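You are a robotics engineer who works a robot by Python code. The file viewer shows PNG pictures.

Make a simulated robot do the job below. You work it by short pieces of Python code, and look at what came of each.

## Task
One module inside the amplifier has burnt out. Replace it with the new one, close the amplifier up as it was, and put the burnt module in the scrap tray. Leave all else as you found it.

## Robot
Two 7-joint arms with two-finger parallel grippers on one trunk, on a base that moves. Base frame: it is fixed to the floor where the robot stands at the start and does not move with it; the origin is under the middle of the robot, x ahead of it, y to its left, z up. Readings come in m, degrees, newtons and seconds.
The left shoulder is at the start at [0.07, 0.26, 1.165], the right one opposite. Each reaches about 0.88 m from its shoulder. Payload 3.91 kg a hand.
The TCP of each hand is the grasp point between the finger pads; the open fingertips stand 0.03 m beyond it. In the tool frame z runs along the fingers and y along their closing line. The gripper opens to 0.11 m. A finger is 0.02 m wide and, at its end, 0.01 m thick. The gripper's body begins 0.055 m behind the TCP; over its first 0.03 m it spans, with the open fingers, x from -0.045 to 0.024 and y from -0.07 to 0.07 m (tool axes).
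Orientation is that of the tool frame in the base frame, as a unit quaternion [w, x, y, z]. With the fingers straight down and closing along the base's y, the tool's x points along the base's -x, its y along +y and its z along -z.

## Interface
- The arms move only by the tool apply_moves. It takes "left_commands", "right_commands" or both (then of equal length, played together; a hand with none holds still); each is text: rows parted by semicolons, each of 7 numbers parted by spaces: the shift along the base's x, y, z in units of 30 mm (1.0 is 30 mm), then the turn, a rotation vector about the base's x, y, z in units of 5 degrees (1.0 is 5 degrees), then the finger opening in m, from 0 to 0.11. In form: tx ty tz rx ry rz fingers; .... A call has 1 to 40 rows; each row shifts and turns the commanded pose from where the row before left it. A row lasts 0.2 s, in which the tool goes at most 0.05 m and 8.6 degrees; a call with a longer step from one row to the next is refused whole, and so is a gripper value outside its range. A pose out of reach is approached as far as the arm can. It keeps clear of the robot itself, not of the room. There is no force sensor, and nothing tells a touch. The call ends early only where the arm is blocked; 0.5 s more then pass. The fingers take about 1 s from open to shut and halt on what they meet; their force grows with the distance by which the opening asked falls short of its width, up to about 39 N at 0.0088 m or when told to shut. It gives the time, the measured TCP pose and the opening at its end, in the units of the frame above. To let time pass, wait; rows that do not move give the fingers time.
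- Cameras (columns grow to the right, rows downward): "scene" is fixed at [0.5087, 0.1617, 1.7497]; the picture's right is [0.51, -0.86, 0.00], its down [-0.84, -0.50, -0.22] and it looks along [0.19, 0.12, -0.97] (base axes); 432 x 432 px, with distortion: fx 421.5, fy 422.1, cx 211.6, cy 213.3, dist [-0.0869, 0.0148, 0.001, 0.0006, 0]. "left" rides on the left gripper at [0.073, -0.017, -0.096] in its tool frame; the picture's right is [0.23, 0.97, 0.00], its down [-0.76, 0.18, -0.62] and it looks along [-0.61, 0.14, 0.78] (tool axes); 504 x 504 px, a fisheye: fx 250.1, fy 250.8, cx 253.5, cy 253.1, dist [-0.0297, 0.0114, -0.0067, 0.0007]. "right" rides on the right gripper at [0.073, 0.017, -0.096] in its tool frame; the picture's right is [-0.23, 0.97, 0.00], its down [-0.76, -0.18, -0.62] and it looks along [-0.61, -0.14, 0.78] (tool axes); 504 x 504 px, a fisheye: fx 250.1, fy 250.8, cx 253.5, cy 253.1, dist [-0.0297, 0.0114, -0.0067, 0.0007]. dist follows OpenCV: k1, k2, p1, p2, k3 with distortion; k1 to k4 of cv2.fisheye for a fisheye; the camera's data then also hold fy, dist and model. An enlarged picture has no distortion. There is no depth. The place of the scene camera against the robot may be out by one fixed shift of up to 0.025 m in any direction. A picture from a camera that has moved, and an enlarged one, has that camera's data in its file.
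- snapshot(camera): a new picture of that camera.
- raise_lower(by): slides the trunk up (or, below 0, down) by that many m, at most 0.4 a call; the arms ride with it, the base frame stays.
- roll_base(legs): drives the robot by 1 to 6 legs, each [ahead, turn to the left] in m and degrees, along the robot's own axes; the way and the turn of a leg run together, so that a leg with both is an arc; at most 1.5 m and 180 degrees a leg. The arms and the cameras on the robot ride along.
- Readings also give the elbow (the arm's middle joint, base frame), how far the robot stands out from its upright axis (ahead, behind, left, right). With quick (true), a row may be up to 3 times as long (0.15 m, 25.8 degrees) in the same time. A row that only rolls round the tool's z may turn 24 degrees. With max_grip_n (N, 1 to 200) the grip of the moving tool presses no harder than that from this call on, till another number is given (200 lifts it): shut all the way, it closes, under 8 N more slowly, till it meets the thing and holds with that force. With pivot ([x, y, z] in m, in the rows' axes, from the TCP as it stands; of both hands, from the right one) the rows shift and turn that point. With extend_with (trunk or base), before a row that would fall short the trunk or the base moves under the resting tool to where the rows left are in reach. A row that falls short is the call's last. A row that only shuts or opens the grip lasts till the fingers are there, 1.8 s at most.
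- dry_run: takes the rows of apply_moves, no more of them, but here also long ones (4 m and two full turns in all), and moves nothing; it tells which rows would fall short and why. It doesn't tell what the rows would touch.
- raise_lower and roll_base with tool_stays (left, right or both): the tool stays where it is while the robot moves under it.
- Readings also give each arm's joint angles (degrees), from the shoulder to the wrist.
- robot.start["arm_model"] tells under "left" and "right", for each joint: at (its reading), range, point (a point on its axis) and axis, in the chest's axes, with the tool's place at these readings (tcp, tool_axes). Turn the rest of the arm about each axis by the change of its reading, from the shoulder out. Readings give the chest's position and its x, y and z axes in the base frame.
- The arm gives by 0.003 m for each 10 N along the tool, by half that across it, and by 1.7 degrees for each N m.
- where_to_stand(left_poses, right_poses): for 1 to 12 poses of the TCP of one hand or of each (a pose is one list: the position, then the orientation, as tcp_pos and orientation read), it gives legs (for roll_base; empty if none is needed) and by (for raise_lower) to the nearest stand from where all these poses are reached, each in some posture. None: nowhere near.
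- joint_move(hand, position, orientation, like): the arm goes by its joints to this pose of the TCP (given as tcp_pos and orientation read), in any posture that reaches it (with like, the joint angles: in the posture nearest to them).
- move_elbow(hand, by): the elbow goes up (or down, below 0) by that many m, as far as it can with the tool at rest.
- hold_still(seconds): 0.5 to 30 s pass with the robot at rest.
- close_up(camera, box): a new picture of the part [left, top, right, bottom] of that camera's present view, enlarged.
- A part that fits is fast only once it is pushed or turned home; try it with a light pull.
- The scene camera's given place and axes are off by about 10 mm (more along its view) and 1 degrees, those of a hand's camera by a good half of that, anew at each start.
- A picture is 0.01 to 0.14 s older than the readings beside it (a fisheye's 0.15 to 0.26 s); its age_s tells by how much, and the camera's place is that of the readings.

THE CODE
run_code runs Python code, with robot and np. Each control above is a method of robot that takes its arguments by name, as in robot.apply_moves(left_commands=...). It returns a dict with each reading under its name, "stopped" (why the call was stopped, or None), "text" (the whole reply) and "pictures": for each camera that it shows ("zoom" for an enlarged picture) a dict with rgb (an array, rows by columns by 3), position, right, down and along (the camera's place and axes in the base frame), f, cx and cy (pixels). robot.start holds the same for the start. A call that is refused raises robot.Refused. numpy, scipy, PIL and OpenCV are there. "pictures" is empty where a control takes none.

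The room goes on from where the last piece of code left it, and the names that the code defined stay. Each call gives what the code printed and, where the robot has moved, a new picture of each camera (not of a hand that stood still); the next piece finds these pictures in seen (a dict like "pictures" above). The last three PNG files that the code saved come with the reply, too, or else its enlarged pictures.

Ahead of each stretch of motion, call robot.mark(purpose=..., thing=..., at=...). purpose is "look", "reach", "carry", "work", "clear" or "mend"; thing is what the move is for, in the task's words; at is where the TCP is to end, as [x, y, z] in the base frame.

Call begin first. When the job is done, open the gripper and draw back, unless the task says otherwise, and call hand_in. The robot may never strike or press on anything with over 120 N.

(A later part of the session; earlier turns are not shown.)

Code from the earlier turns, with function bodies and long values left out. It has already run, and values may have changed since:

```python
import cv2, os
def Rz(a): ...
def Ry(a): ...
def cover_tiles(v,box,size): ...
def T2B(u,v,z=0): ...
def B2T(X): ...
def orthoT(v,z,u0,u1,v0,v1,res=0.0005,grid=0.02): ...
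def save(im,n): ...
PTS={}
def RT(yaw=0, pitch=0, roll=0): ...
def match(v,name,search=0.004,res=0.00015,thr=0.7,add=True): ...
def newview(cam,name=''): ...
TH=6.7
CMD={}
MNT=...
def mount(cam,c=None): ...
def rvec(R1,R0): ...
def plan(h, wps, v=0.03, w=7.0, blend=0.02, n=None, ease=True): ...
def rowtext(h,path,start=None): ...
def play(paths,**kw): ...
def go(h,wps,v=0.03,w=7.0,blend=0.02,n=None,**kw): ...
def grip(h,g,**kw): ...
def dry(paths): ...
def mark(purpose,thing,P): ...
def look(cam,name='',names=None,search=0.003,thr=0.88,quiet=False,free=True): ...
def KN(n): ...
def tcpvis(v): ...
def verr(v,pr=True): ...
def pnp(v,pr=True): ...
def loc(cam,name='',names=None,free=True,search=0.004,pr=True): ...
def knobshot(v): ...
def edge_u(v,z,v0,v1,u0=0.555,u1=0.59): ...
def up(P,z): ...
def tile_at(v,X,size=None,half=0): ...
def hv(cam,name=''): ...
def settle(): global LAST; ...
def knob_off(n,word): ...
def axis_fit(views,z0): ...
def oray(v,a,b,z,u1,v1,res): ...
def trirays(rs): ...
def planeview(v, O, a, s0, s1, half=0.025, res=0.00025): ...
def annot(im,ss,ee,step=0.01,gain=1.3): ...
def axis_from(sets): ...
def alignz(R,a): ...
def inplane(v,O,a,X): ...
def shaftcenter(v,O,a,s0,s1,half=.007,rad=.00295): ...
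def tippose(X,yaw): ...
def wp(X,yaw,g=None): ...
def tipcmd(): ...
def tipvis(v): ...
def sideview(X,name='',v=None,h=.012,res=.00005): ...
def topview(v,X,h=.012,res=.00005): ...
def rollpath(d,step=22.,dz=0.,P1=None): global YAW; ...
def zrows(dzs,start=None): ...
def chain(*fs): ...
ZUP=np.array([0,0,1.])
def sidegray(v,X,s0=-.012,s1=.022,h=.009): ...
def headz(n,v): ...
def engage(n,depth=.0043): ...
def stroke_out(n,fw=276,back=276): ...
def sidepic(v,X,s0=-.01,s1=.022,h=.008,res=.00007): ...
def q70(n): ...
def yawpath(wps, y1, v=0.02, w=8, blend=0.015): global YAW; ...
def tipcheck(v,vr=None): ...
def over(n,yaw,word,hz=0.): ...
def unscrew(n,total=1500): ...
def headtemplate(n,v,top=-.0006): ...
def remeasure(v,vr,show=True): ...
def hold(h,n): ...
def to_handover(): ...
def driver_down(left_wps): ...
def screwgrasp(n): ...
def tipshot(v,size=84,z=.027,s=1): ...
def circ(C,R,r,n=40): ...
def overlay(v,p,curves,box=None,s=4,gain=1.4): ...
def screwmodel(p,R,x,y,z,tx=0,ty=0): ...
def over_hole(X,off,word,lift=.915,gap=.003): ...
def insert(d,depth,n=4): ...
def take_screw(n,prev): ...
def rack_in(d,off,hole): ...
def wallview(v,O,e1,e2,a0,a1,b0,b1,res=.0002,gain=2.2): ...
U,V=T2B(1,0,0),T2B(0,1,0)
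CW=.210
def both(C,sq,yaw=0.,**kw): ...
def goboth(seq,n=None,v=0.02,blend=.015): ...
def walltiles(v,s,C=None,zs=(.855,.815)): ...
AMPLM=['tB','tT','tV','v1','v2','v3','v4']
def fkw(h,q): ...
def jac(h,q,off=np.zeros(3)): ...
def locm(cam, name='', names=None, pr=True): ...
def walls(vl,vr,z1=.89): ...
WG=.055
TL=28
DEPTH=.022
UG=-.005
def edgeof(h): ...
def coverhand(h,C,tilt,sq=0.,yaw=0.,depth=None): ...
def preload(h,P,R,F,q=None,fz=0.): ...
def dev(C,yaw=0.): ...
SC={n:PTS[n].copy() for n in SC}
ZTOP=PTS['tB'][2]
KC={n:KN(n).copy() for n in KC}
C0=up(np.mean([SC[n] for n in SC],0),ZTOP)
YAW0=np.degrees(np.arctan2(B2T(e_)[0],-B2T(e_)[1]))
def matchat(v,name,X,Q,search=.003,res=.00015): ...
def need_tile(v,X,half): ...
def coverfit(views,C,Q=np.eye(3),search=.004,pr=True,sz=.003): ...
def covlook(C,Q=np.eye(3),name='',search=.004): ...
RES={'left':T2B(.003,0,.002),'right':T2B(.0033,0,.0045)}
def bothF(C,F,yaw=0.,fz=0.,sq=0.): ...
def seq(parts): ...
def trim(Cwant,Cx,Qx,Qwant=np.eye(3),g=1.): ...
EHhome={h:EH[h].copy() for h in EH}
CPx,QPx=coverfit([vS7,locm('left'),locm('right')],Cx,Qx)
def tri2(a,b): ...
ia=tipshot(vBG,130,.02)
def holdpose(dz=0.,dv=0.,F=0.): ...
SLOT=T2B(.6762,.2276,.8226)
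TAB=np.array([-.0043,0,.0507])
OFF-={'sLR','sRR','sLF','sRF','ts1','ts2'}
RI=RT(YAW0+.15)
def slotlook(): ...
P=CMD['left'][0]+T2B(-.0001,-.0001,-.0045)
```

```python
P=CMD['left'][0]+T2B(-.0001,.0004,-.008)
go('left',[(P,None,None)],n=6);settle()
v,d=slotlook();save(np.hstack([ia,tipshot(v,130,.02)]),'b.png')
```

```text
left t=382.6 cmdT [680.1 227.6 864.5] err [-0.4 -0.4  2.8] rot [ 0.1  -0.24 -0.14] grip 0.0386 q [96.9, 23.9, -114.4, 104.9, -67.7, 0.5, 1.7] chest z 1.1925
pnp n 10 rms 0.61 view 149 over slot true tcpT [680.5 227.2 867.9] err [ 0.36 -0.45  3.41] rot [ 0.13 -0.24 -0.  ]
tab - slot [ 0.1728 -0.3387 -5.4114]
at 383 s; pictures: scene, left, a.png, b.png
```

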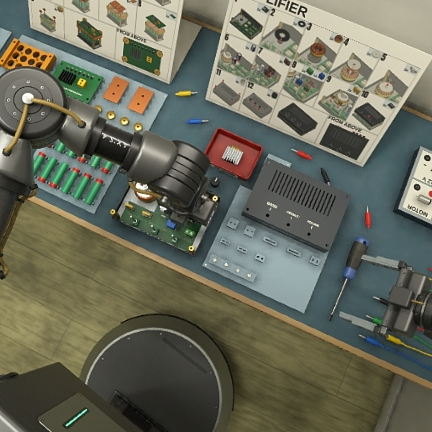

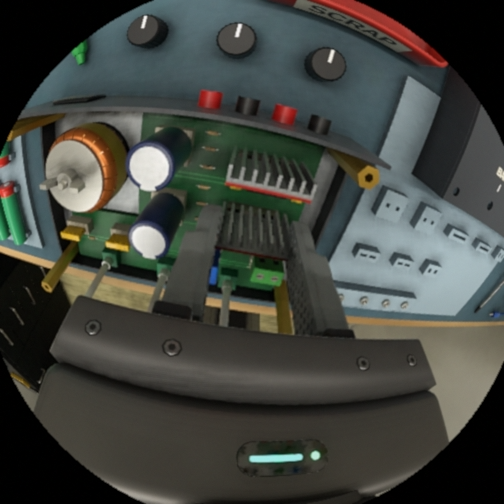

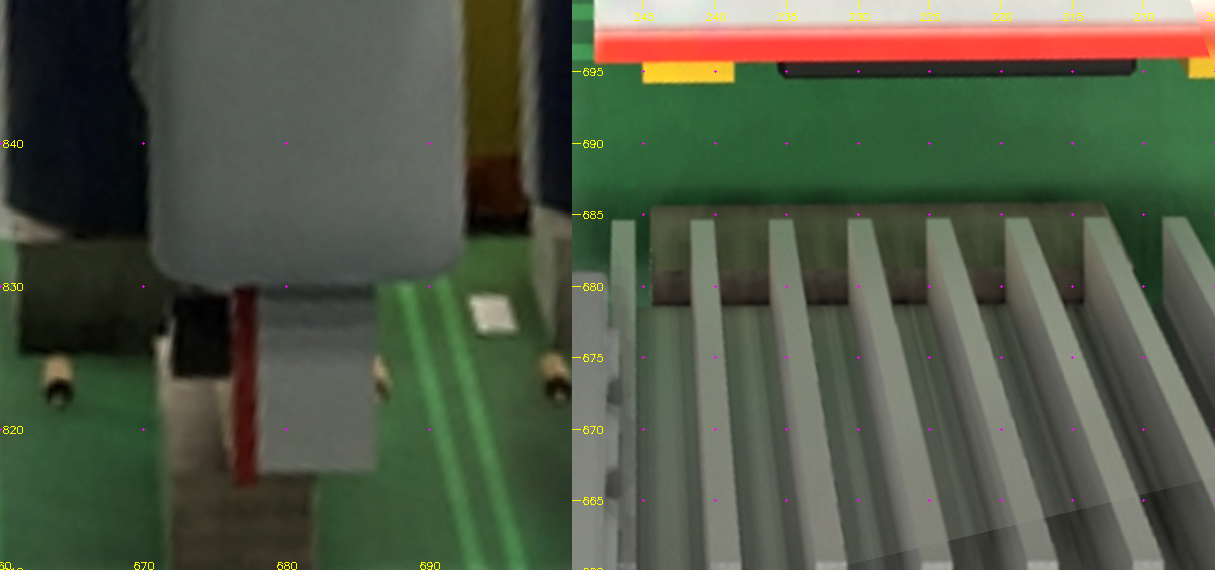

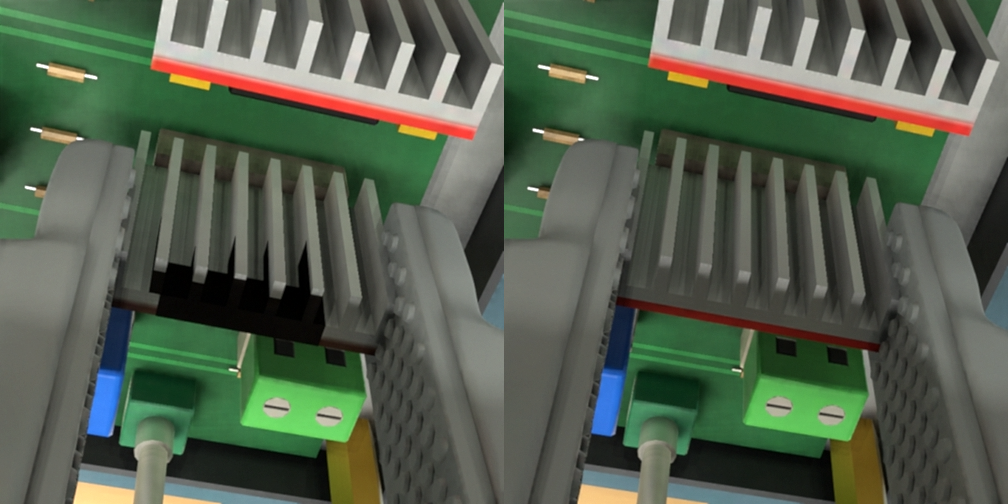

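```python
P=CMD['left'][0]+[0,0,-.003]
go('left',[(P,None,None)],n=3);settle()
v1=loc('left','pressed',free=False)
P=up(P,.8673+.0012+.0022)
go('left',[(P,None,None)],n=5);settle()
v2=loc('left','light pull',free=False)
vr=hv('right','slot');tile_at(vr,SLOT+U*.02,size=84)
save(wallview(vr,T2B(0,.208,0),U,ZUP,.66,.73,.81,.865,.00007,1.5),'a.png')
```

```text
left t=383.8 cmdT [680.1 227.6 861.5] err [-0.4 -0.4  5.8] rot [ 0.1  -0.24 -0.14] grip 0.0386 q [96.8, 23.9, -114.4, 104.9, -67.6, 0.5, 1.7] chest z 1.1927
pnp n 10 rms 0.56 view 151 pressed true tcpT [680.4 227.2 868. ] err [ 0.29 -0.46  6.45] rot [ 0.12 -0.32 -0.  ]
left t=385.6 cmdT [680.1 227.6 870.7] err [-0.5 -0.4 -3.4] rot [ 0.1  -0.35 -0.14] grip 0.0386 q [96.9, 24.0, -114.2, 105.5, -67.8, 0.2, 2.1] chest z 1.1908
pnp n 11 rms 0.53 view 152 light pull true tcpT [680.4 227.2 868. ] err [ 0.29 -0.43 -2.71] rot [ 0.1  -0.33  0.01]
at 386 s; pictures: scene, a.png
```

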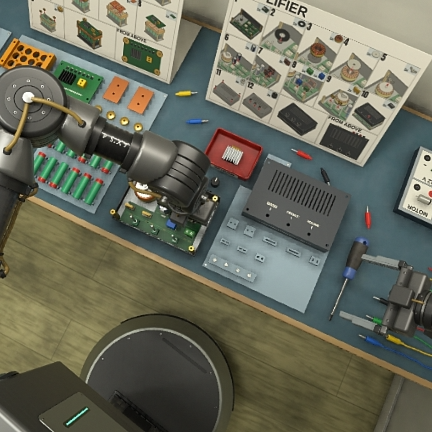

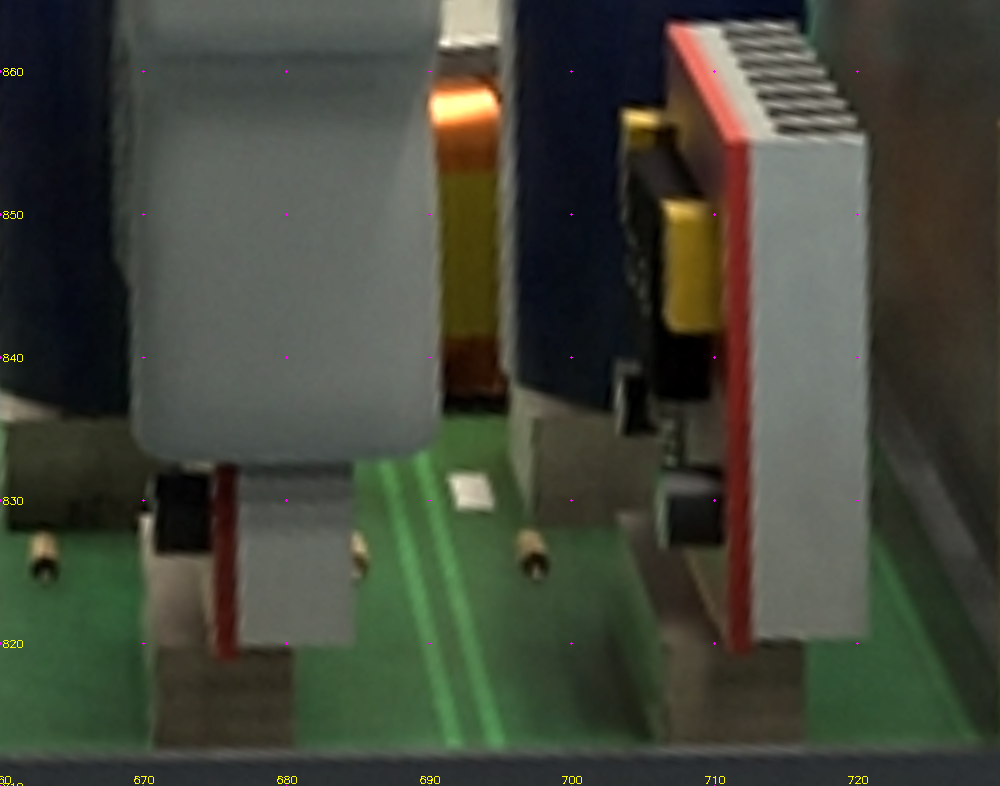

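```python
mark('clear','new module',up(CMD['left'][0],.93))
play({'left':[(CMD['left'][0]-[0,0,.0015],CMD['left'][1],0.0)]});grip('left',0.052)
EH={'left':T2B(-.0008,0,-.0016),'right':T2B(-.0002,-.001,.0008)}
yP=-.15;CPn=up(CPx,.8484)
t1=bothF(CPn+[0,0,.05],0,yP,sq=-.012);t2=bothF(CPn+[0,0,.001],0,yP,sq=-.005)
pl=plan('left',[(up(CMD['left'][0],.94),None,.052),(t1['left'][0]+[0,0,.015],t1['left'][1],WG),t2['left']],v=.025,blend=.025)
pr=plan('right',[(t1['right'][0]+[0,0,.01],t1['right'][1],WG),t2['right']],v=.025,blend=.02)
n=max(len(pl),len(pr))
pl=plan('left',[(up(CMD['left'][0],.94),None,.052),(t1['left'][0]+[0,0,.015],t1['left'][1],WG),t2['left']],v=.025,blend=.025,n=n)
for h,pp in (('left',pl),('right',pr)):
    worst=1
    for p,R,g in pp:
        for sx in(-.0097,.0097):
            for y in (-g/2-.01,-g/2,g/2,g/2+.01):
                X=B2T(p+R@np.array([sx,y,.0295])-CPn);worst=min(worst,max(X[2],abs(X[1])-.105,abs(X[0])-.07))
    print(h,len(pp),'least clearance',worst,'lowest camera',min((p+R@MNT[h][1])[2] for p,R,g in pp))
mark('reach','cover',t2['left'][0])
play({'left':pl,'right':pr});settle()
vS8=newview('scene','new fitted');cover_tiles(vS8,[100,145,230,265],72)
vs_,vl,vr,Cx,Qx=covlook(CPn,Rz(yP));dev(up(Cx,.8484),yP)
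for n in ('sLR','sRR','sLF','sRF','ts1','ts2'): print(n,match(vS8,n,.003,add=False))
save(orthoT(vS8,.858,0.585,0.765,0.165,0.41,0.00025,0.01),'a.png')
```

```text
left t=386.4 cmdT [680.1 227.6 869.2] err [-0.5 -0.4 -1.9] rot [ 0.1  -0.35 -0.14] grip 0.0386 q [96.9, 24.0, -114.3, 105.4, -67.8, 0.2, 2.1] chest z 1.191
left t=387.2 cmdT [680.1 227.6 869.2] err [-3.  -1.9 -4.2] rot [-0.1   0.24 -0.03] grip 0.0515 q [96.7, 24.0, -114.2, 105.2, -67.6, 0.5, 1.9] chest z 1.1922
left 18 least clearance 0.004752583502020888 lowest camera 0.9442979005166178
right 18 least clearance 0.0035794621567944995 lowest camera 0.9418979005166177
left t=391.5 cmdT [803.1 116.8 867.5] err [-1.9 -2.  -1.7] rot [-0.2  -0.22  0.13] grip 0.0549 q [88.9, 20.4, -108.3, 73.1, -45.4, 15.2, -20.5] chest z 1.1905
right t=391.5 cmdT [802.  -80.8 865.1] err [ 1.8 -1.7  0.7] rot [-0.07  0.01  0.07] grip 0.0549 q [90.8, 4.7, -128.8, 41.9, -39.1, 50.1, -42.1] chest z 1.1905
pnp n 1 rms 0.04 view 156  true tcpT [801.1 115.6 866. ] err [-0.07  0.72  0.18] rot [ 0.04  0.01 -0.03]
pnp n 3 rms 0.38 view 157  true tcpT [804.4 -82.2 866.8] err [0.76 0.46 0.96] rot [ 0.04  0.02 -0.06]
cover rel. home [ 135.61 -266.07  -17.81] rot [-0.06 -0.12 -0.16] n [8, 0, 6] rms 0.45
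left edge vs nominal [-0.9  2.9  0.8] [-0.2  -0.22  0.13] grip 0.0549
right edge vs nominal [ 1.9 -5.8  0.9] [-0.07  0.01  0.07] grip 0.0549
sLR (0.9846004247665405, array([-0.0001,  0.    ,  0.    ]))
sRR (0.9655691981315613, array([-0.0001, -0.    ,  0.    ]))
sLF (0.9856522679328918, array([-0.,  0.,  0.]))
sRF (0.9815853834152222, array([ 0.0001, -0.0001,  0.    ]))
ts1 (0.9854682087898254, array([-0., -0.,  0.]))
ts2 (0.9872447848320007, array([ 0., -0.,  0.]))
at 392 s; pictures: scene, right, left, a.png
```

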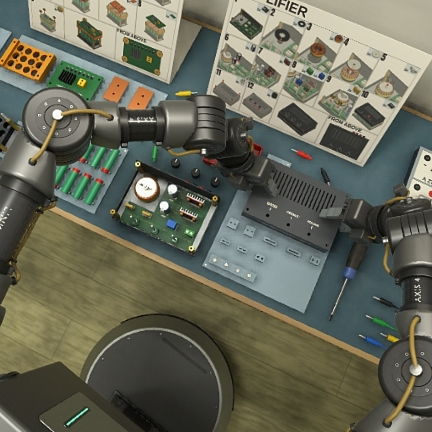

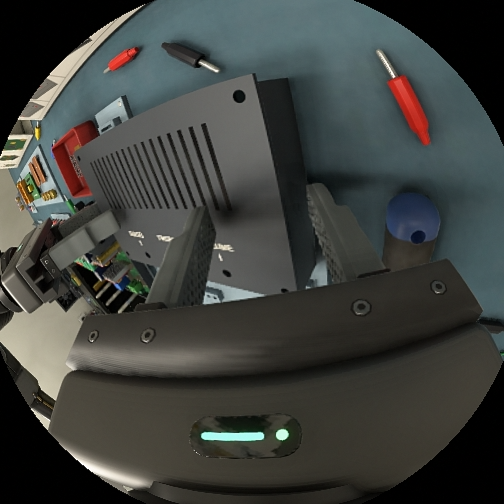

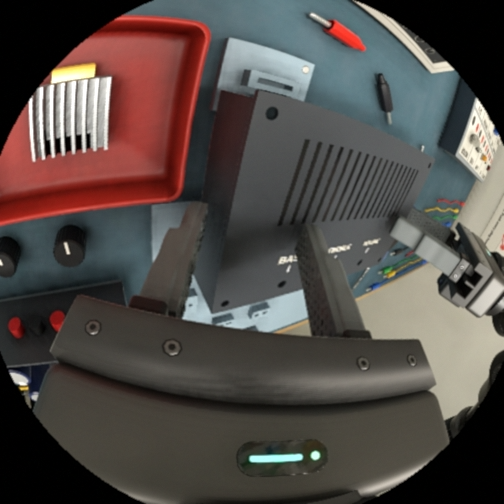

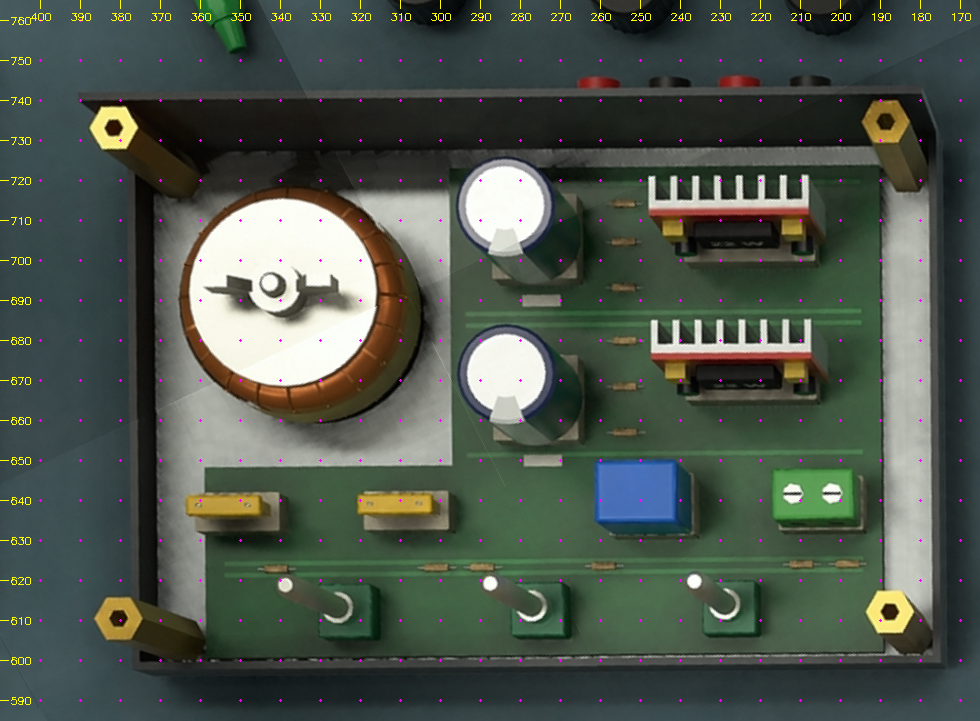

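```python
SN={'LF':'sLF','LR':'sLR','RF':'sRF','RR':'sRR'}
for n in SN:
    sc,o=match(vS8,SN[n],.002,add=False);PTS[SN[n]]=PTS[SN[n]]+Rz(TH)@o
CH=up(np.mean([PTS[s] for s in SN.values()],0),ZTOP);e_=PTS['sRF']+PTS['sRR']-PTS['sLF']-PTS['sLR'];YH=np.degrees(np.arctan2(B2T(e_)[0],-B2T(e_)[1]))-YAW0;print(B2T(CH-C0)*1e3,YH)
QH=Rz(YH)
EH0={'left':T2B(-.0014,-.0012,-.0015),'right':T2B(.0012,-.0013,.001)}
EH8={'left':T2B(-.002,-.003,-.001),'right':T2B(-.0022,-.0034,.001)}
CPn=up(Cx,.8484);yP=-.16
EH=EH0;ta=bothF(CPn,0,yP);EH=EH8;tb=bothF(CPn,8,yP)
mark('work','cover',tb['left'][0]);play(seq([(ta,3),(tb,5)]));dev(CPn,yP)
t=bothF(CPn+[0,0,.012],8,yP);mark('carry','cover',t['left'][0])
goboth([t],n=5);settle()
vs_,vl,vr,Cx,Qx=covlook(CPn+[0,0,.012],Rz(yP));print('rel. target',B2T(Cx-CPn-[0,0,.012])*1e3)
save(np.hstack([tipshot(vl,300),tipshot(vr,300)]),'a.png')
```

```text
[ 0.2406 -0.2083  0.    ] 0.1744047517705466
left t=394.3 cmdT [801.9  96.7 872.8] err [ 0.1 13.8 -5.4] rot [3.1  0.32 1.05] grip 0.0587 q [88.6, 20.1, -107.8, 72.5, -45.4, 15.3, -20.9] chest z 1.1905
right t=394.3 cmdT [799.9 -59.  863.9] err [  0.7 -15.2   1.5] rot [-3.01  0.12 -1.11] grip 0.0585 q [91.1, 4.2, -128.6, 42.9, -39.5, 49.2, -42.4] chest z 1.1905
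left edge vs nominal [-0.  -1.7  2.4] [-0.54 -0.36 -0.06] grip 0.0587
right edge vs nominal [-0.9  2.3  0.6] [-0.52 -0.08  1.  ] grip 0.0585
left t=395.6 cmdT [801.9  96.8 884.8] err [-0.8 14.  -6.3] rot [3.1  0.4  0.92] grip 0.0581 q [89.6, 20.5, -107.3, 73.6, -46.3, 15.3, -20.2] chest z 1.1904
right t=395.6 cmdT [800.  -59.1 875.9] err [  1.1 -16.7   0.2] rot [-2.78  0.12 -1.11] grip 0.0585 q [92.2, 4.8, -128.2, 44.1, -40.0, 49.3, -42.3] chest z 1.1904
pnp n 1 rms 0.02 view 159  true tcpT [801.6 110.9 878.3] err [ 0.37  0.16 -0.23] rot [ 0.01 -0.03 -0.01]
pnp n 3 rms 0.74 view 160  true tcpT [802.  -74.6 876.5] err [0.98 1.26 0.43] rot [-0.01 -0.08  0.03]
cover rel. home [ 135.53 -266.49   -5.8 ] rot [ 0.52 -0.09  0.21] n [7, 4, 7] rms 0.90
rel. target [-0.0851 -0.4249  0.256 ]
at 396 s; pictures: scene, right, left, a.png
```

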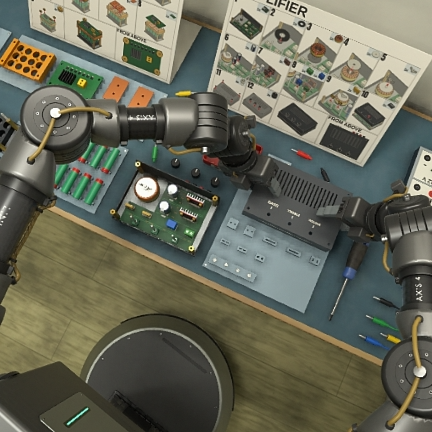

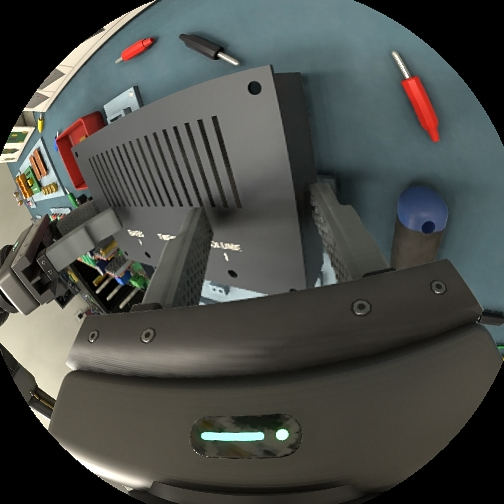

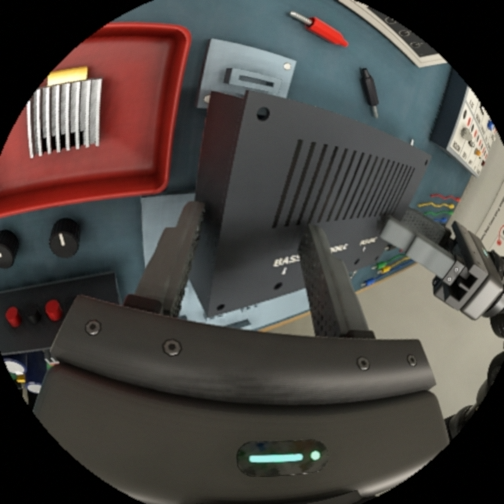

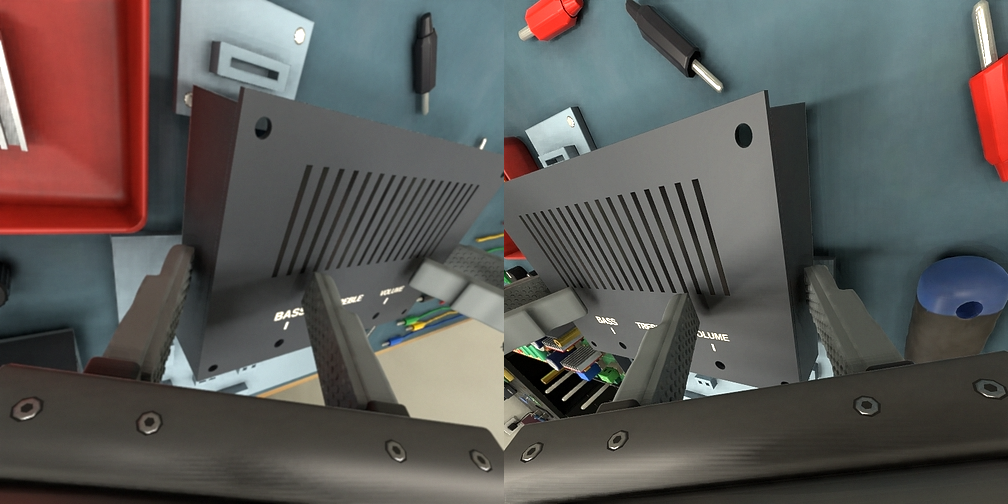

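```python
import inspect
print(B2T(CH),B2T(CPn),B2T(C0),RES,TL,CW,UG,DEPTH)
print(list(PTS.keys()))
print(AMPLM)
r=robot.snapshot(camera='scene');
from PIL import Image
Image.fromarray(r['pictures']['scene']['rgb']).resize((864,864)).save('a.png')
Image.fromarray(robot.snapshot(camera='left')['pictures']['left']['rgb']).save('b.png')
Image.fromarray(robot.snapshot(camera='right')['pictures']['right']['rgb']).save('c.png')
```

```text
[0.6716 0.2834 0.8665] [0.807  0.0175 0.8484] [0.6714 0.2836 0.8665] {'left': array([0.003 , 0.0004, 0.002 ]), 'right': array([0.0033, 0.0004, 0.0045])} 28 0.21 -0.005 0.022
['pin1', 'pin2', 'h1', 'h2', 'h3', 'h4', 'LF', 'LR', 'RF', 'RR', 'cFR', 'tip0', 'nut', 'tB', 'tT', 'tV', 'v1', 'v2', 'v3', 'v4', 'c1', 'c2', 'f1', 'f2', 'rl', 'tm', 'pin3', 'pin4', 'kB', 'kT', 'kV', 'pin5', 'pB', 'pT', 'pV', 'v5', 'v6', 'v7', 'ts1', 'ts2', 'cp1', 'cp2', 'r1', 'r3', 'r4', 'r6', 'sLR', 'sRR', 'sLF', 'sRF']
['tB', 'tT', 'tV', 'v1', 'v2', 'v3', 'v4', 'v5', 'v6', 'v7']
at 396 s; pictures: a.png, b.png, c.png
```

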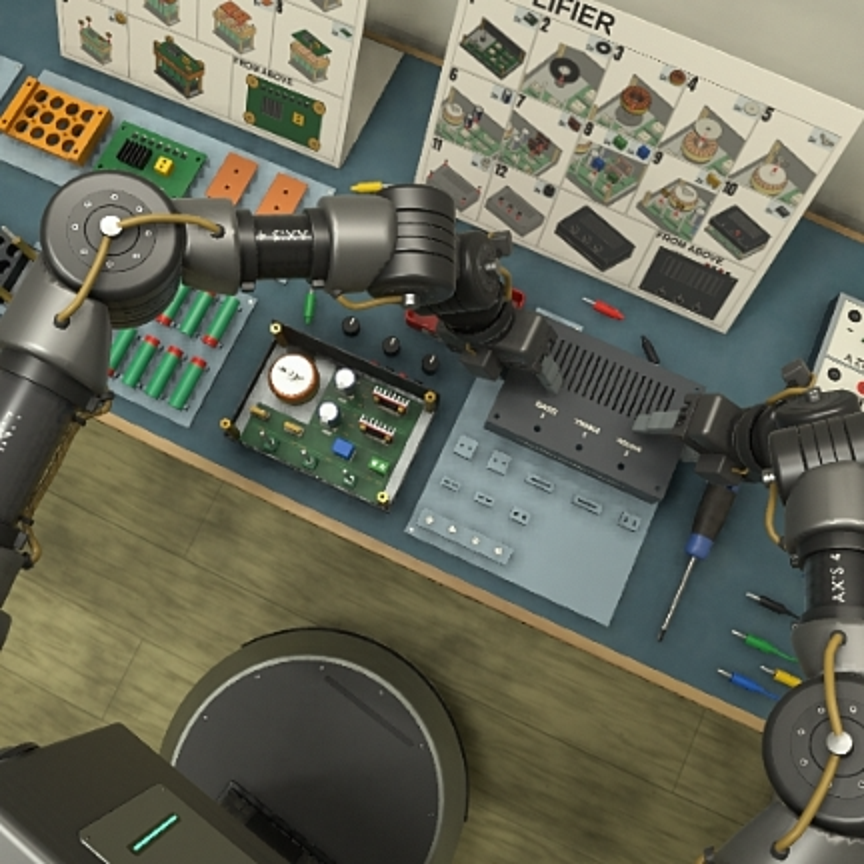

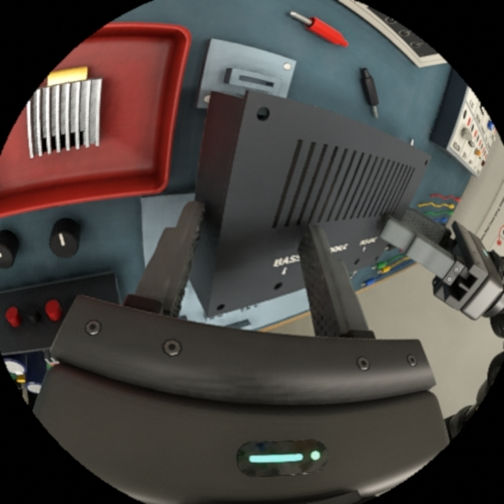

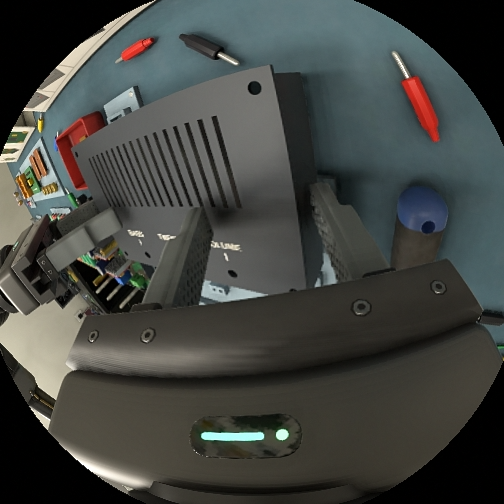

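```python
Ztop=CH[2]+.068
A=np.array([CPn[0],CPn[1],Ztop]);Bq=np.array([CH[0],CH[1],Ztop])
E0={h:EH8[h].copy() for h in EH8}
keys=[]
for s in (0,.25,.5,.75,1.):
    EH={h:E0[h]*(1-s)+EHhome[h]*s for h in E0}
    keys.append(bothF(A*(1-s)+Bq*s,8,yP*(1-s)+YH*s))
W={h:[k[h] for k in keys] for h in('left','right')}
paths={h:plan(h,W[h],v=.017,blend=.02,n=26) for h in W}
for i in (0,5,10,15,20,25): print(B2T(paths['left'][i][0]).round(4),B2T(paths['right'][i][0]).round(4),np.linalg.norm(paths['left'][i][0]-paths['right'][i][0]).round(4))
r=robot.dry_run(**{h+'_commands':rowtext(h,paths[h]) for h in paths});print(r['text'][:600])
```

```text
[0.8018 0.0968 0.8924] [ 0.7999 -0.0592  0.8835] 0.1563
[0.7966 0.1071 0.9572] [ 0.795  -0.0499  0.9488] 0.1572
[0.7628 0.1733 0.9582] [0.762  0.0173 0.9514] 0.1561
[0.7286 0.2408 0.9576] [0.7278 0.0854 0.9524] 0.1555
[0.6946 0.3084 0.9567] [0.693  0.1531 0.9532] 0.1553
[0.6675 0.3625 0.9559] [0.6649 0.2072 0.9537] 0.1553
every row is in reach
at 396 s; pictures: scene
```

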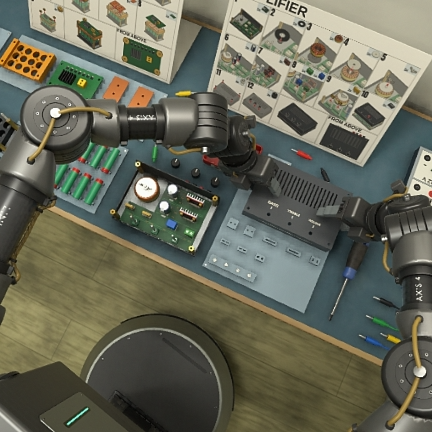

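```python
mark('carry','cover',paths['left'][-1][0])
r=play(paths);settle()
QH=Rz(YH)
C68=CH+[0,0,.068]
vs,vl,vr,Cx,Qx=covlook(C68,QH,'home68')
print((B2T(Cx-C68)*1e3).round(2));dev(C68,YH)
```

```text
left t=401.8 cmdT [667.5 362.5 955.9] err [-3.2 12.4 -5.9] rot [3.23 0.08 0.8 ] grip 0.0592 q [101.2, 67.2, -106.0, 119.1, -57.2, 12.9, -24.0] chest z 1.1896
right t=401.8 cmdT [664.9 207.2 953.7] err [  0.4 -16.5  -1.5] rot [-4.02  0.09 -1.05] grip 0.0593 q [98.9, -4.2, -105.0, 83.2, -47.4, 15.6, -7.8] chest z 1.1896
pnp n 4 rms 0.19 view 162 home68 true tcpT [665.9 375.1 950.7] err [1.68 0.09 0.76] rot [-0.03 -0.15  0.1 ]
pnp n 9 rms 0.30 view 163 home68 true tcpT [665.3 190.7 952.9] err [ 0.26 -0.24  0.59] rot [ 0.11  0.   -0.05]
cover rel. home [-0.96 -0.87 68.06] rot [-0.47 -0.45  0.07] n [7, 9, 8] rms 0.31
[-1.2  -0.66  0.06]
left edge vs nominal [-1.8 -2.8 -1.1] [-0.22 -0.55 -0.12] grip 0.0592
right edge vs nominal [-1.6  1.6  1.4] [-0.43 -0.44  0.22] grip 0.0596
at 402 s; pictures: scene, right, left, 1834_zoom.png, 1835_zoom.png, 1836_zoom.png
```

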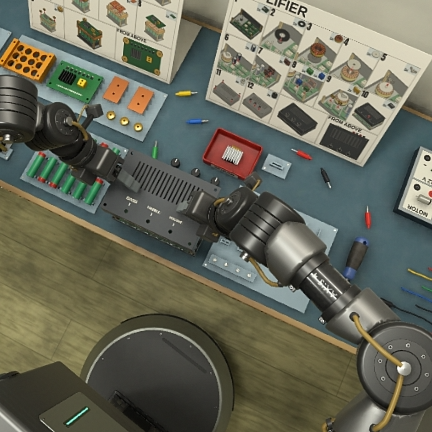

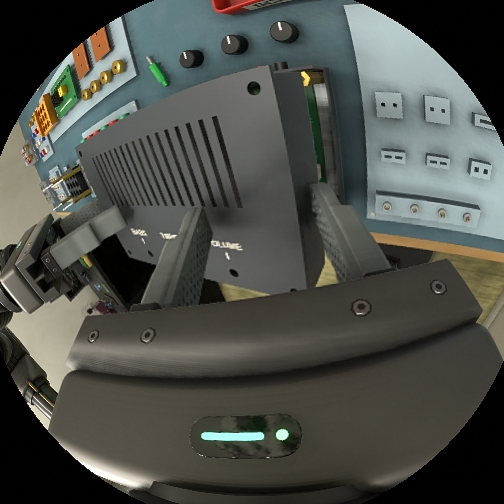

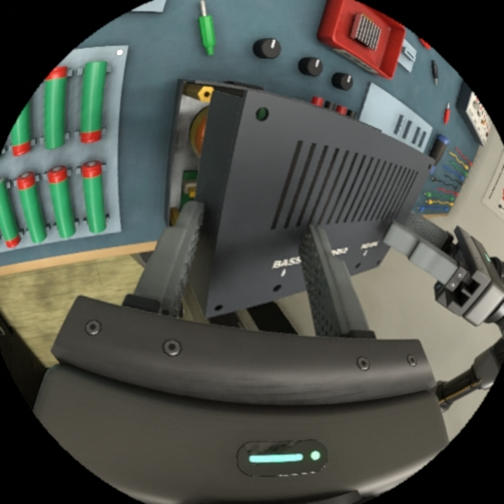

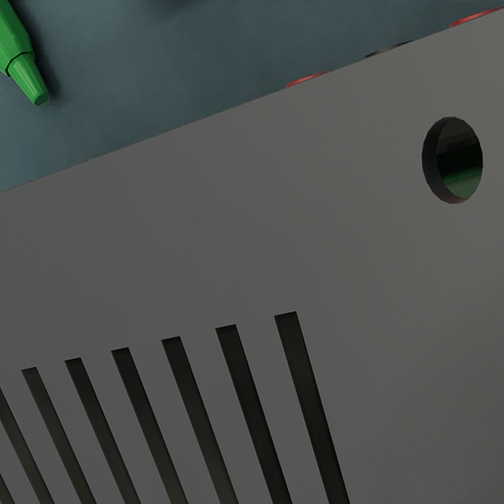

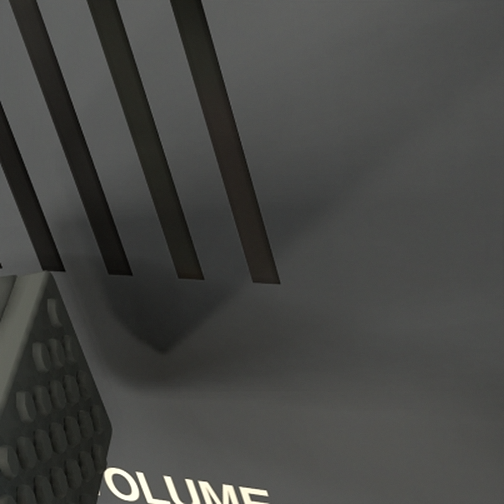

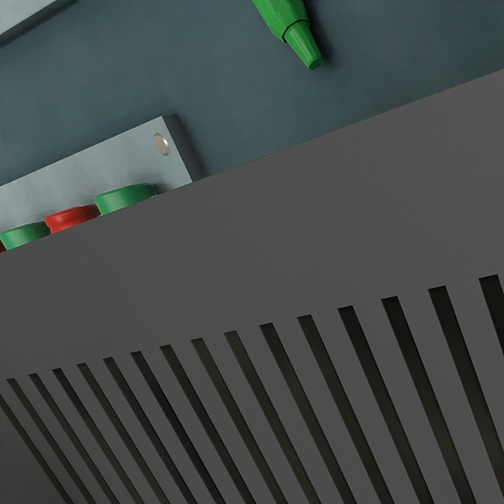

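```python
trim(C68,Cx,Qx,QH,g=1.)
C41=CH+[0,0,.0415]
t=bothF(C41,8,YH);mark('carry','cover',t['left'][0])
r=goboth([t],n=5);settle()
vs,vl,vr,Cx,Qx=covlook(C41,QH,'home41')
def skirt(Cx,Qx,Cw,Qw=None):
    Qw=QH if Qw is None else Qw
    for nm,(a,b) in dict(LF=(-1,1),LR=(1,1),RF=(-1,-1),RR=(1,-1)).items():
        e=U*a*.07+V*b*.105-[0,0,.041];print(nm,(B2T(Cx+Qx@e-Cw-Qw@e)*1e3).round(2),end=' ')
    print()
print((B2T(Cx-C41)*1e3).round(2));skirt(Cx,Qx,C41);dev(C41,YH)
save(seen['left']['rgb'],'a.png') if False else None
```

```text
left trim [-0.83 -0.84 -0.84]
right trim [-1.23 -0.84  0.87]
left t=403.7 cmdT [668.5 363.1 930.3] err [-1.7 12.9 -3.8] rot [3.64 0.09 0.89] grip 0.0592 q [98.0, 66.7, -106.8, 117.6, -55.0, 10.7, -26.0] chest z 1.1897
right t=403.7 cmdT [666.4 208.5 926.6] err [  2.6 -16.8  -1.4] rot [-4.12  0.03 -0.87] grip 0.0596 q [96.1, -5.0, -106.7, 81.3, -46.2, 14.2, -9.8] chest z 1.1897
pnp n 4 rms 0.26 view 165 home41 true tcpT [668.7 376.1 927. ] err [1.8  0.11 0.63] rot [-0.09 -0.14  0.09]
pnp n 8 rms 0.34 view 166 home41 true tcpT [668.3 191.9 925.9] err [-0.69  0.25  0.67] rot [ 0.12 -0.06 -0.03]
cover rel. home [ 1.97 -0.08 42.75] rot [ 0.52 -0.48  0.14] n [7, 8, 8] rms 0.31
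[1.73 0.13 1.25]
LF [2.14 0.55 1.63] LR [2.13 0.46 2.8 ] RF [ 2.01  0.56 -0.28] RR [2.01 0.47 0.88] 
left edge vs nominal [ 1.  -1.6  2. ] [ 0.14 -0.62  0.13] grip 0.0592
right edge vs nominal [2.5 2.4 0.8] [-0.43 -0.44  0.22] grip 0.0596
at 404 s; pictures: scene, right, left, 1878_zoom.png, 1879_zoom.png, 1880_zoom.png
```

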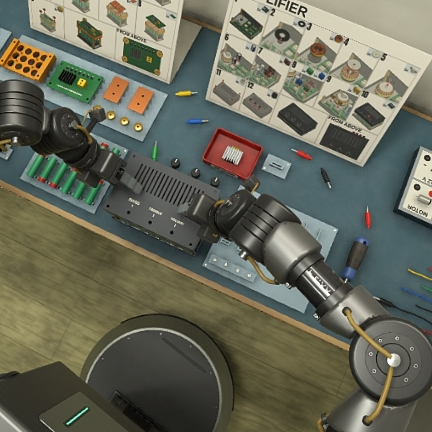

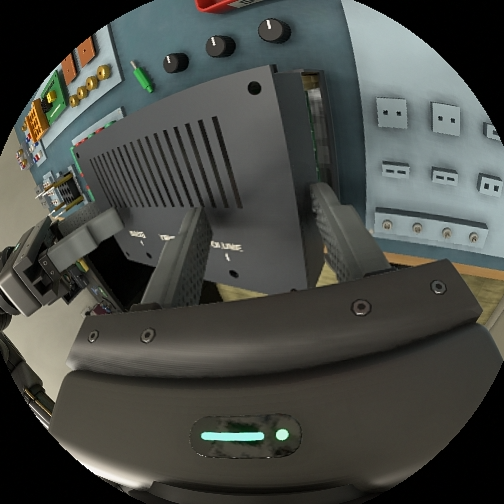

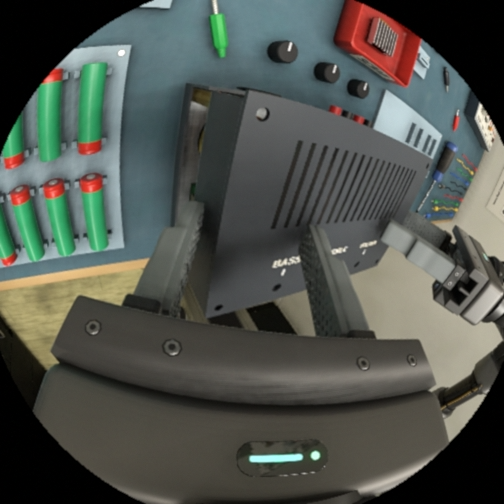

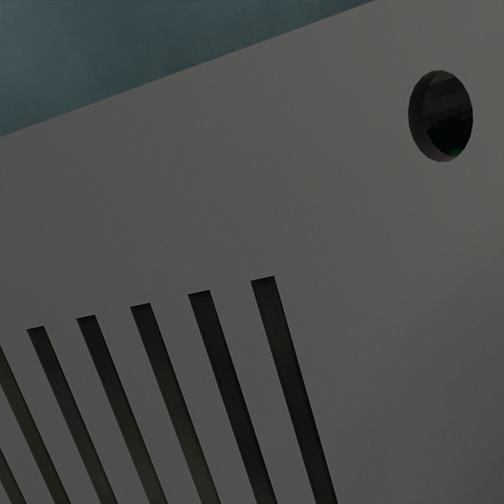

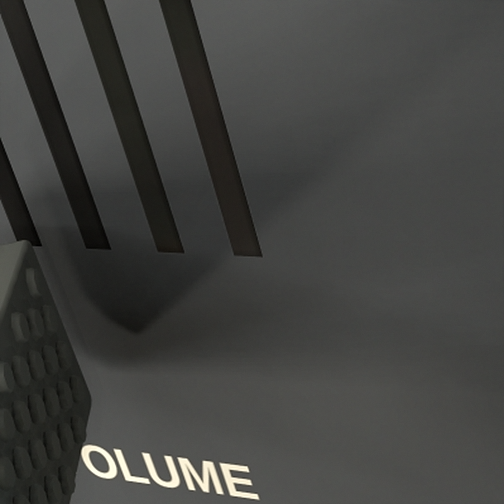

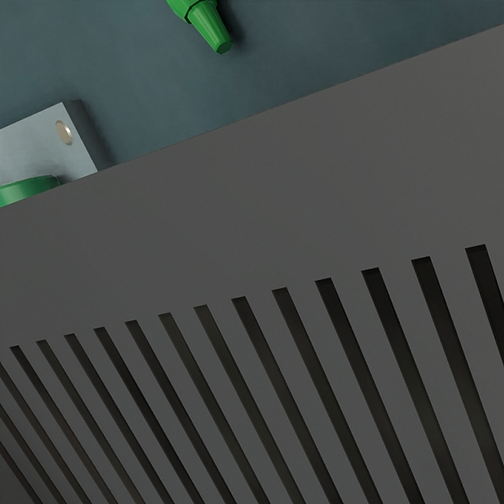

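```python
trim(C41,Cx,Qx,QH,g=.85)
C40=CH+[0,0,.0405]
t=bothF(C40,8,YH)
r=goboth([t],n=2);settle()
vs,vl,vr,Cx,Qx=covlook(C40,QH,'home40')
print((B2T(Cx-C40)*1e3).round(2));skirt(Cx,Qx,C40);dev(C40,YH)
def three():
    save(vl.full['rgb'],'a.png');save(vr.full['rgb'],'b.png');save(cv2.resize(vs.full['rgb'][120:290,80:250],(680,680),interpolation=cv2.INTER_CUBIC),'c.png')
save(np.zeros((8,8,3),np.uint8),'a.png')
```

```text
left trim [1.98 0.33 2.17]
right trim [1.86 0.33 0.26]
left t=405.0 cmdT [666.9 362.8 927.4] err [-0.  14.2 -4.1] rot [3.65 0.09 0.89] grip 0.0594 q [97.4, 66.7, -106.9, 117.7, -54.6, 10.3, -26.1] chest z 1.1897
right t=405.0 cmdT [664.9 208.2 925.4] err [  2.1 -16.1  -0.8] rot [-4.13  0.03 -0.86] grip 0.0596 q [96.0, -4.9, -106.7, 81.6, -46.1, 13.9, -9.7] chest z 1.1897
pnp n 4 rms 0.22 view 168 home40 true tcpT [667.4 375.7 924. ] err [ 0.68 -1.25  0.44] rot [-0.12 -0.06 -0.01]
pnp n 8 rms 0.33 view 169 home40 true tcpT [667.  191.6 924.2] err [ 0.05 -0.47 -0.44] rot [ 0.06 -0.11  0.  ]
cover rel. home [ 0.62 -0.31 40.43] rot [ 0.07 -0.43  0.23] n [7, 8, 8] rms 0.20
[ 0.38 -0.1  -0.07]
LF [ 0.59 -0.11 -0.45] LR [0.58 0.02 0.59] RF [ 0.79 -0.11 -0.72] RR [0.78 0.02 0.32] 
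left edge vs nominal [ 0.7 -0.6  0.2] [ 0.14 -0.6   0.24] grip 0.0594
right edge vs nominal [0.4 2.8 1.2] [-0.43 -0.44  0.22] grip 0.0596
at 406 s; pictures: scene, left, a.png
```

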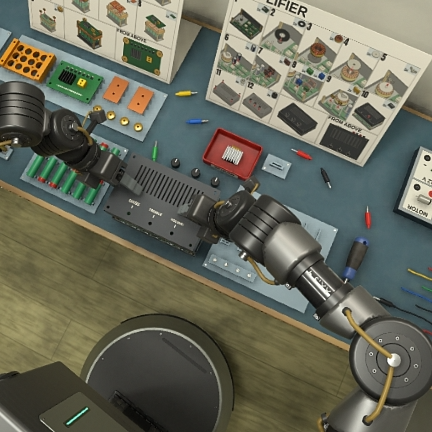

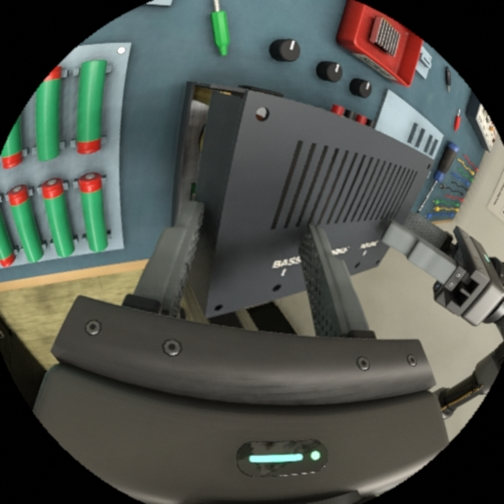

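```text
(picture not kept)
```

```python
trim(C40,Cx,Qx,QH,g=.8)
C33=CH+[0,0,.032]
t=bothF(C33,8,YH)
r=goboth([t],n=4);settle()
vs,vl,vr,Cx,Qx=covlook(C33,QH,'home33')
print((B2T(Cx-C33)*1e3).round(2));skirt(Cx,Qx,C33);dev(C33,YH)
save(np.zeros((8,8,3),np.uint8),'a.png')
```

```text
left trim [ 0.44 -0.07  0.03]
right trim [ 0.64 -0.07 -0.24]
left t=406.7 cmdT [666.6 362.8 918.9] err [-1.3 13.1 -3.9] rot [3.66 0.14 1.07] grip 0.0592 q [96.2, 66.8, -107.1, 117.7, -53.7, 9.3, -26.5] chest z 1.1896
right t=406.7 cmdT [664.4 208.3 917.1] err [  1.9 -16.5  -2.8] rot [-4.15 -0.01 -0.73] grip 0.0594 q [95.1, -5.1, -107.2, 81.2, -45.7, 13.5, -10.4] chest z 1.1896
pnp n 5 rms 0.23 view 171 home33 true tcpT [665.7 375.9 915.1] err [0.52 0.1  0.05] rot [-0.06 -0.04  0.01]
pnp n 7 rms 0.35 view 172 home33 true tcpT [666.6 191.7 915.6] err [ 0.37 -0.14  1.35] rot [ 0.07 -0.11  0.01]
cover rel. home [-0.41 -0.09 31.65] rot [-0.11 -0.45  0.63] n [7, 9, 8] rms 0.29
[-0.65  0.12 -0.35]
LF [-1.15 -0.52 -1.1 ] LR [-1.16  0.59  0.  ] RF [ 0.51 -0.51 -0.7 ] RR [0.5  0.6  0.41] 
left edge vs nominal [-0.8 -1.8  0.1] [ 0.15 -0.57  0.35] grip 0.0592
right edge vs nominal [-0.3  2.6 -0.7] [-0.43 -0.47  0.33] grip 0.0594
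at 407 s; pictures: scene, right, left, a.png
```

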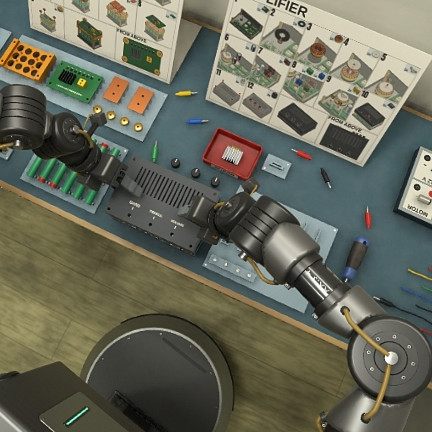

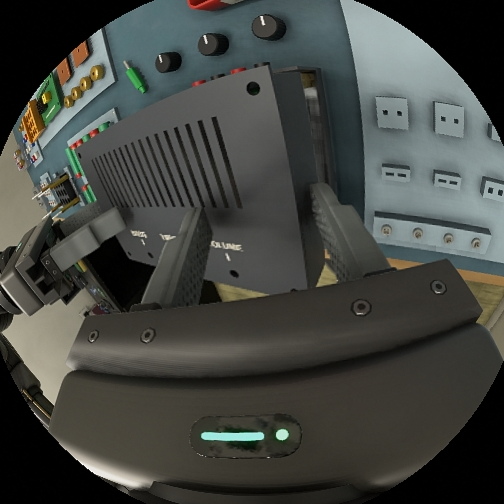

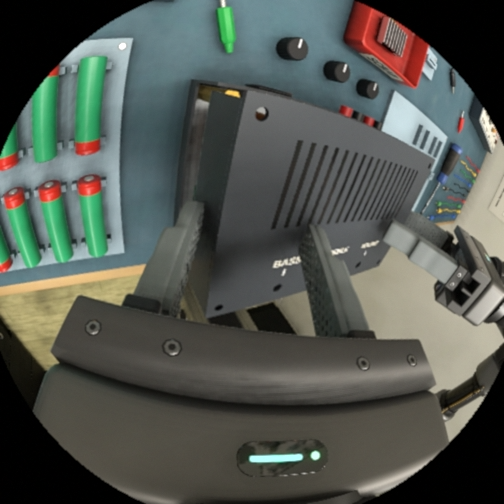

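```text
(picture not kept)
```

```python
trim(C33,Cx,Qx,QH,g=.6)
C18=CH+[0,0,.018]
t=bothF(C18,8,YH)
r=goboth([t],n=4);settle()
vs,vl,vr,Cx,Qx=covlook(C18,QH,'home18')
print((B2T(Cx-C18)*1e3).round(2));skirt(Cx,Qx,C18);dev(C18,YH)
def holes(Cx,Qx,Cw):
    for k in KC:
        e=np.array([*(KC[k]-C0)[:2],0]);print(k,(B2T(Cx+Qx@e-Cw-QH@e)*1e3).round(2),end=' ')
    print()
print(KC)
holes(Cx,Qx,C18)
save(np.zeros((8,8,3),np.uint8),'a.png')
```

```text
left trim [-1.3   0.08 -0.59]
right trim [ 0.36  0.08 -0.19]
left t=408.3 cmdT [667.5 362.7 905.3] err [-1.3 13.1 -3.9] rot [3.91 0.19 0.88] grip 0.0592 q [94.4, 66.2, -107.5, 116.7, -52.5, 8.3, -27.6] chest z 1.1897
right t=408.3 cmdT [664.3 208.4 903.3] err [  3.3 -16.4  -1.5] rot [-4.31 -0.09 -0.83] grip 0.06 q [93.7, -5.5, -108.0, 80.2, -45.2, 12.8, -11.3] chest z 1.1897
pnp n 5 rms 0.37 view 174 home18 true tcpT [667.1 375.4 902.7] err [ 1.06 -0.42  1.35] rot [ 0.01 -0.17 -0.01]
pnp n 7 rms 0.45 view 175 home18 true tcpT [667.7 191.7 901.9] err [0.87 0.29 1.5 ] rot [-0.17 -0.17  0.14]
cover rel. home [ 0.44 -0.34 18.49] rot [ 0.32 -0.34  0.55] n [7, 8, 8] rms 0.38
[ 0.2  -0.13  0.49]
LF [-0.23 -0.36  0.67] LR [-0.24  0.54  1.5 ] RF [ 1.13 -0.35 -0.51] RR [1.12 0.56 0.33] 
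left edge vs nominal [-0.2 -1.6  0.4] [ 0.27 -0.35  0.3 ] grip 0.0592
right edge vs nominal [ 0.   2.2 -0.5] [-0.3  -0.2   0.16] grip 0.06
{'kB': array([0.5731, 0.403 , 0.8848]), 'kT': array([0.5792, 0.3534, 0.8848]), 'kV': array([0.5853, 0.3037, 0.8847])}
kB [-0.12 -0.49  0.44] kT [ 0.21 -0.49  0.17] kV [ 0.53 -0.48 -0.11]
at 409 s; pictures: scene, right, left, a.png
```

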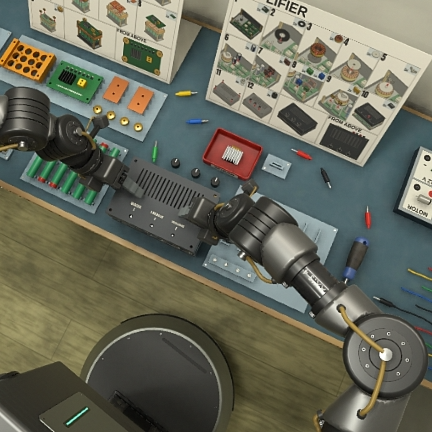

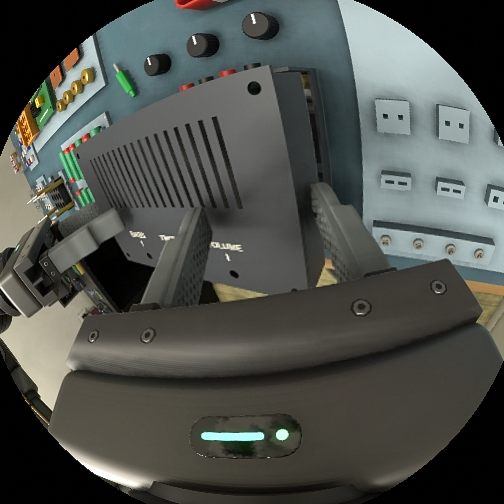

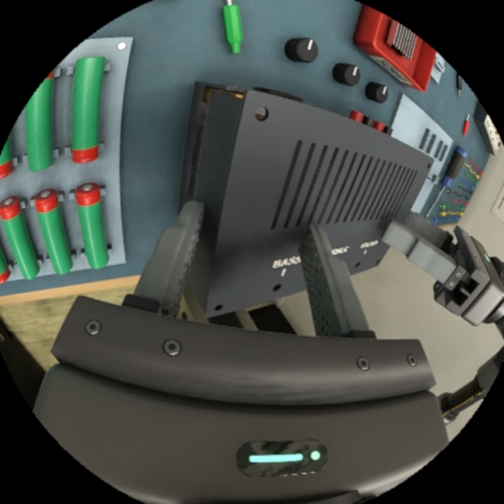

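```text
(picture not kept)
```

```python
trim(C18,Cx,Qx,QH,g=.7)
C3=CH+[0,0,.003]
t=bothF(C3,8,YH)
r=goboth([t],n=5);settle()
vs,vl,vr,Cx,Qx=covlook(C3,QH,'home3')
print((B2T(Cx-C3)*1e3).round(2));skirt(Cx,Qx,C3);dev(C3,YH)
holes(Cx,Qx,C3)
def sholes(Cx,Qx,Cw):
    for k in SC:
        e=np.array([*(SC[k]-C0)[:2],0]);print(k,(B2T(Cx+Qx@e-Cw-QH@e)*1e3).round(2),end=' ')
    print()
sholes(Cx,Qx,C3)
save(np.zeros((8,8,3),np.uint8),'a.png')
```

```text
left trim [-0.35 -0.01  1.05]
right trim [ 1.02 -0.01 -0.12]
left t=410.3 cmdT [667.9 362.6 889.5] err [-1.3 11.8 -5.8] rot [3.81 0.18 0.82] grip 0.0591 q [93.3, 65.4, -110.1, 115.3, -49.5, 7.4, -29.1] chest z 1.1901
right t=410.3 cmdT [663.7 208.6 888.4] err [  3.6 -18.7  -0.6] rot [-3.96  0.24 -0.8 ] grip 0.0592 q [92.1, -5.5, -108.7, 79.3, -44.4, 12.2, -12.2] chest z 1.1901
pnp n 3 rms 0.21 view 177 home3 true tcpT [667.6 375.3 884.5] err [0.92 0.8  0.94] rot [-0.05 -0.06  0.02]
pnp n 7 rms 0.31 view 178 home3 true tcpT [667.5 191.3 887.5] err [ 0.4   1.48 -0.16] rot [-0.02 -0.07 -0.07]
cover rel. home [ 0.78 -0.25  2.28] rot [-0.67 -0.31  0.25] n [8, 8, 8] rms 0.22
[ 0.54 -0.04 -0.72]
LF [ 0.64 -0.62 -2.32] LR [ 0.63 -0.43 -1.57] RF [ 0.9  -0.6   0.14] RR [ 0.9  -0.42  0.9 ] 
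left edge vs nominal [ 0.6 -3.  -2.3] [ 0.26 -0.49  0.22] grip 0.0591
right edge vs nominal [0.4 0.7 1.8] [-0.19 -0.21  0.16] grip 0.0592
kB [ 0.48 -0.11 -1.6 ] kT [ 0.54 -0.11 -1.01] kV [ 0.61 -0.11 -0.42] 
LF [ 0.42 -0.13 -2.17] LR [ 0.42  0.04 -1.52] RF [ 0.67 -0.11  0.09] RR [0.66 0.05 0.74]
at 411 s; pictures: scene, right, left, a.png
```

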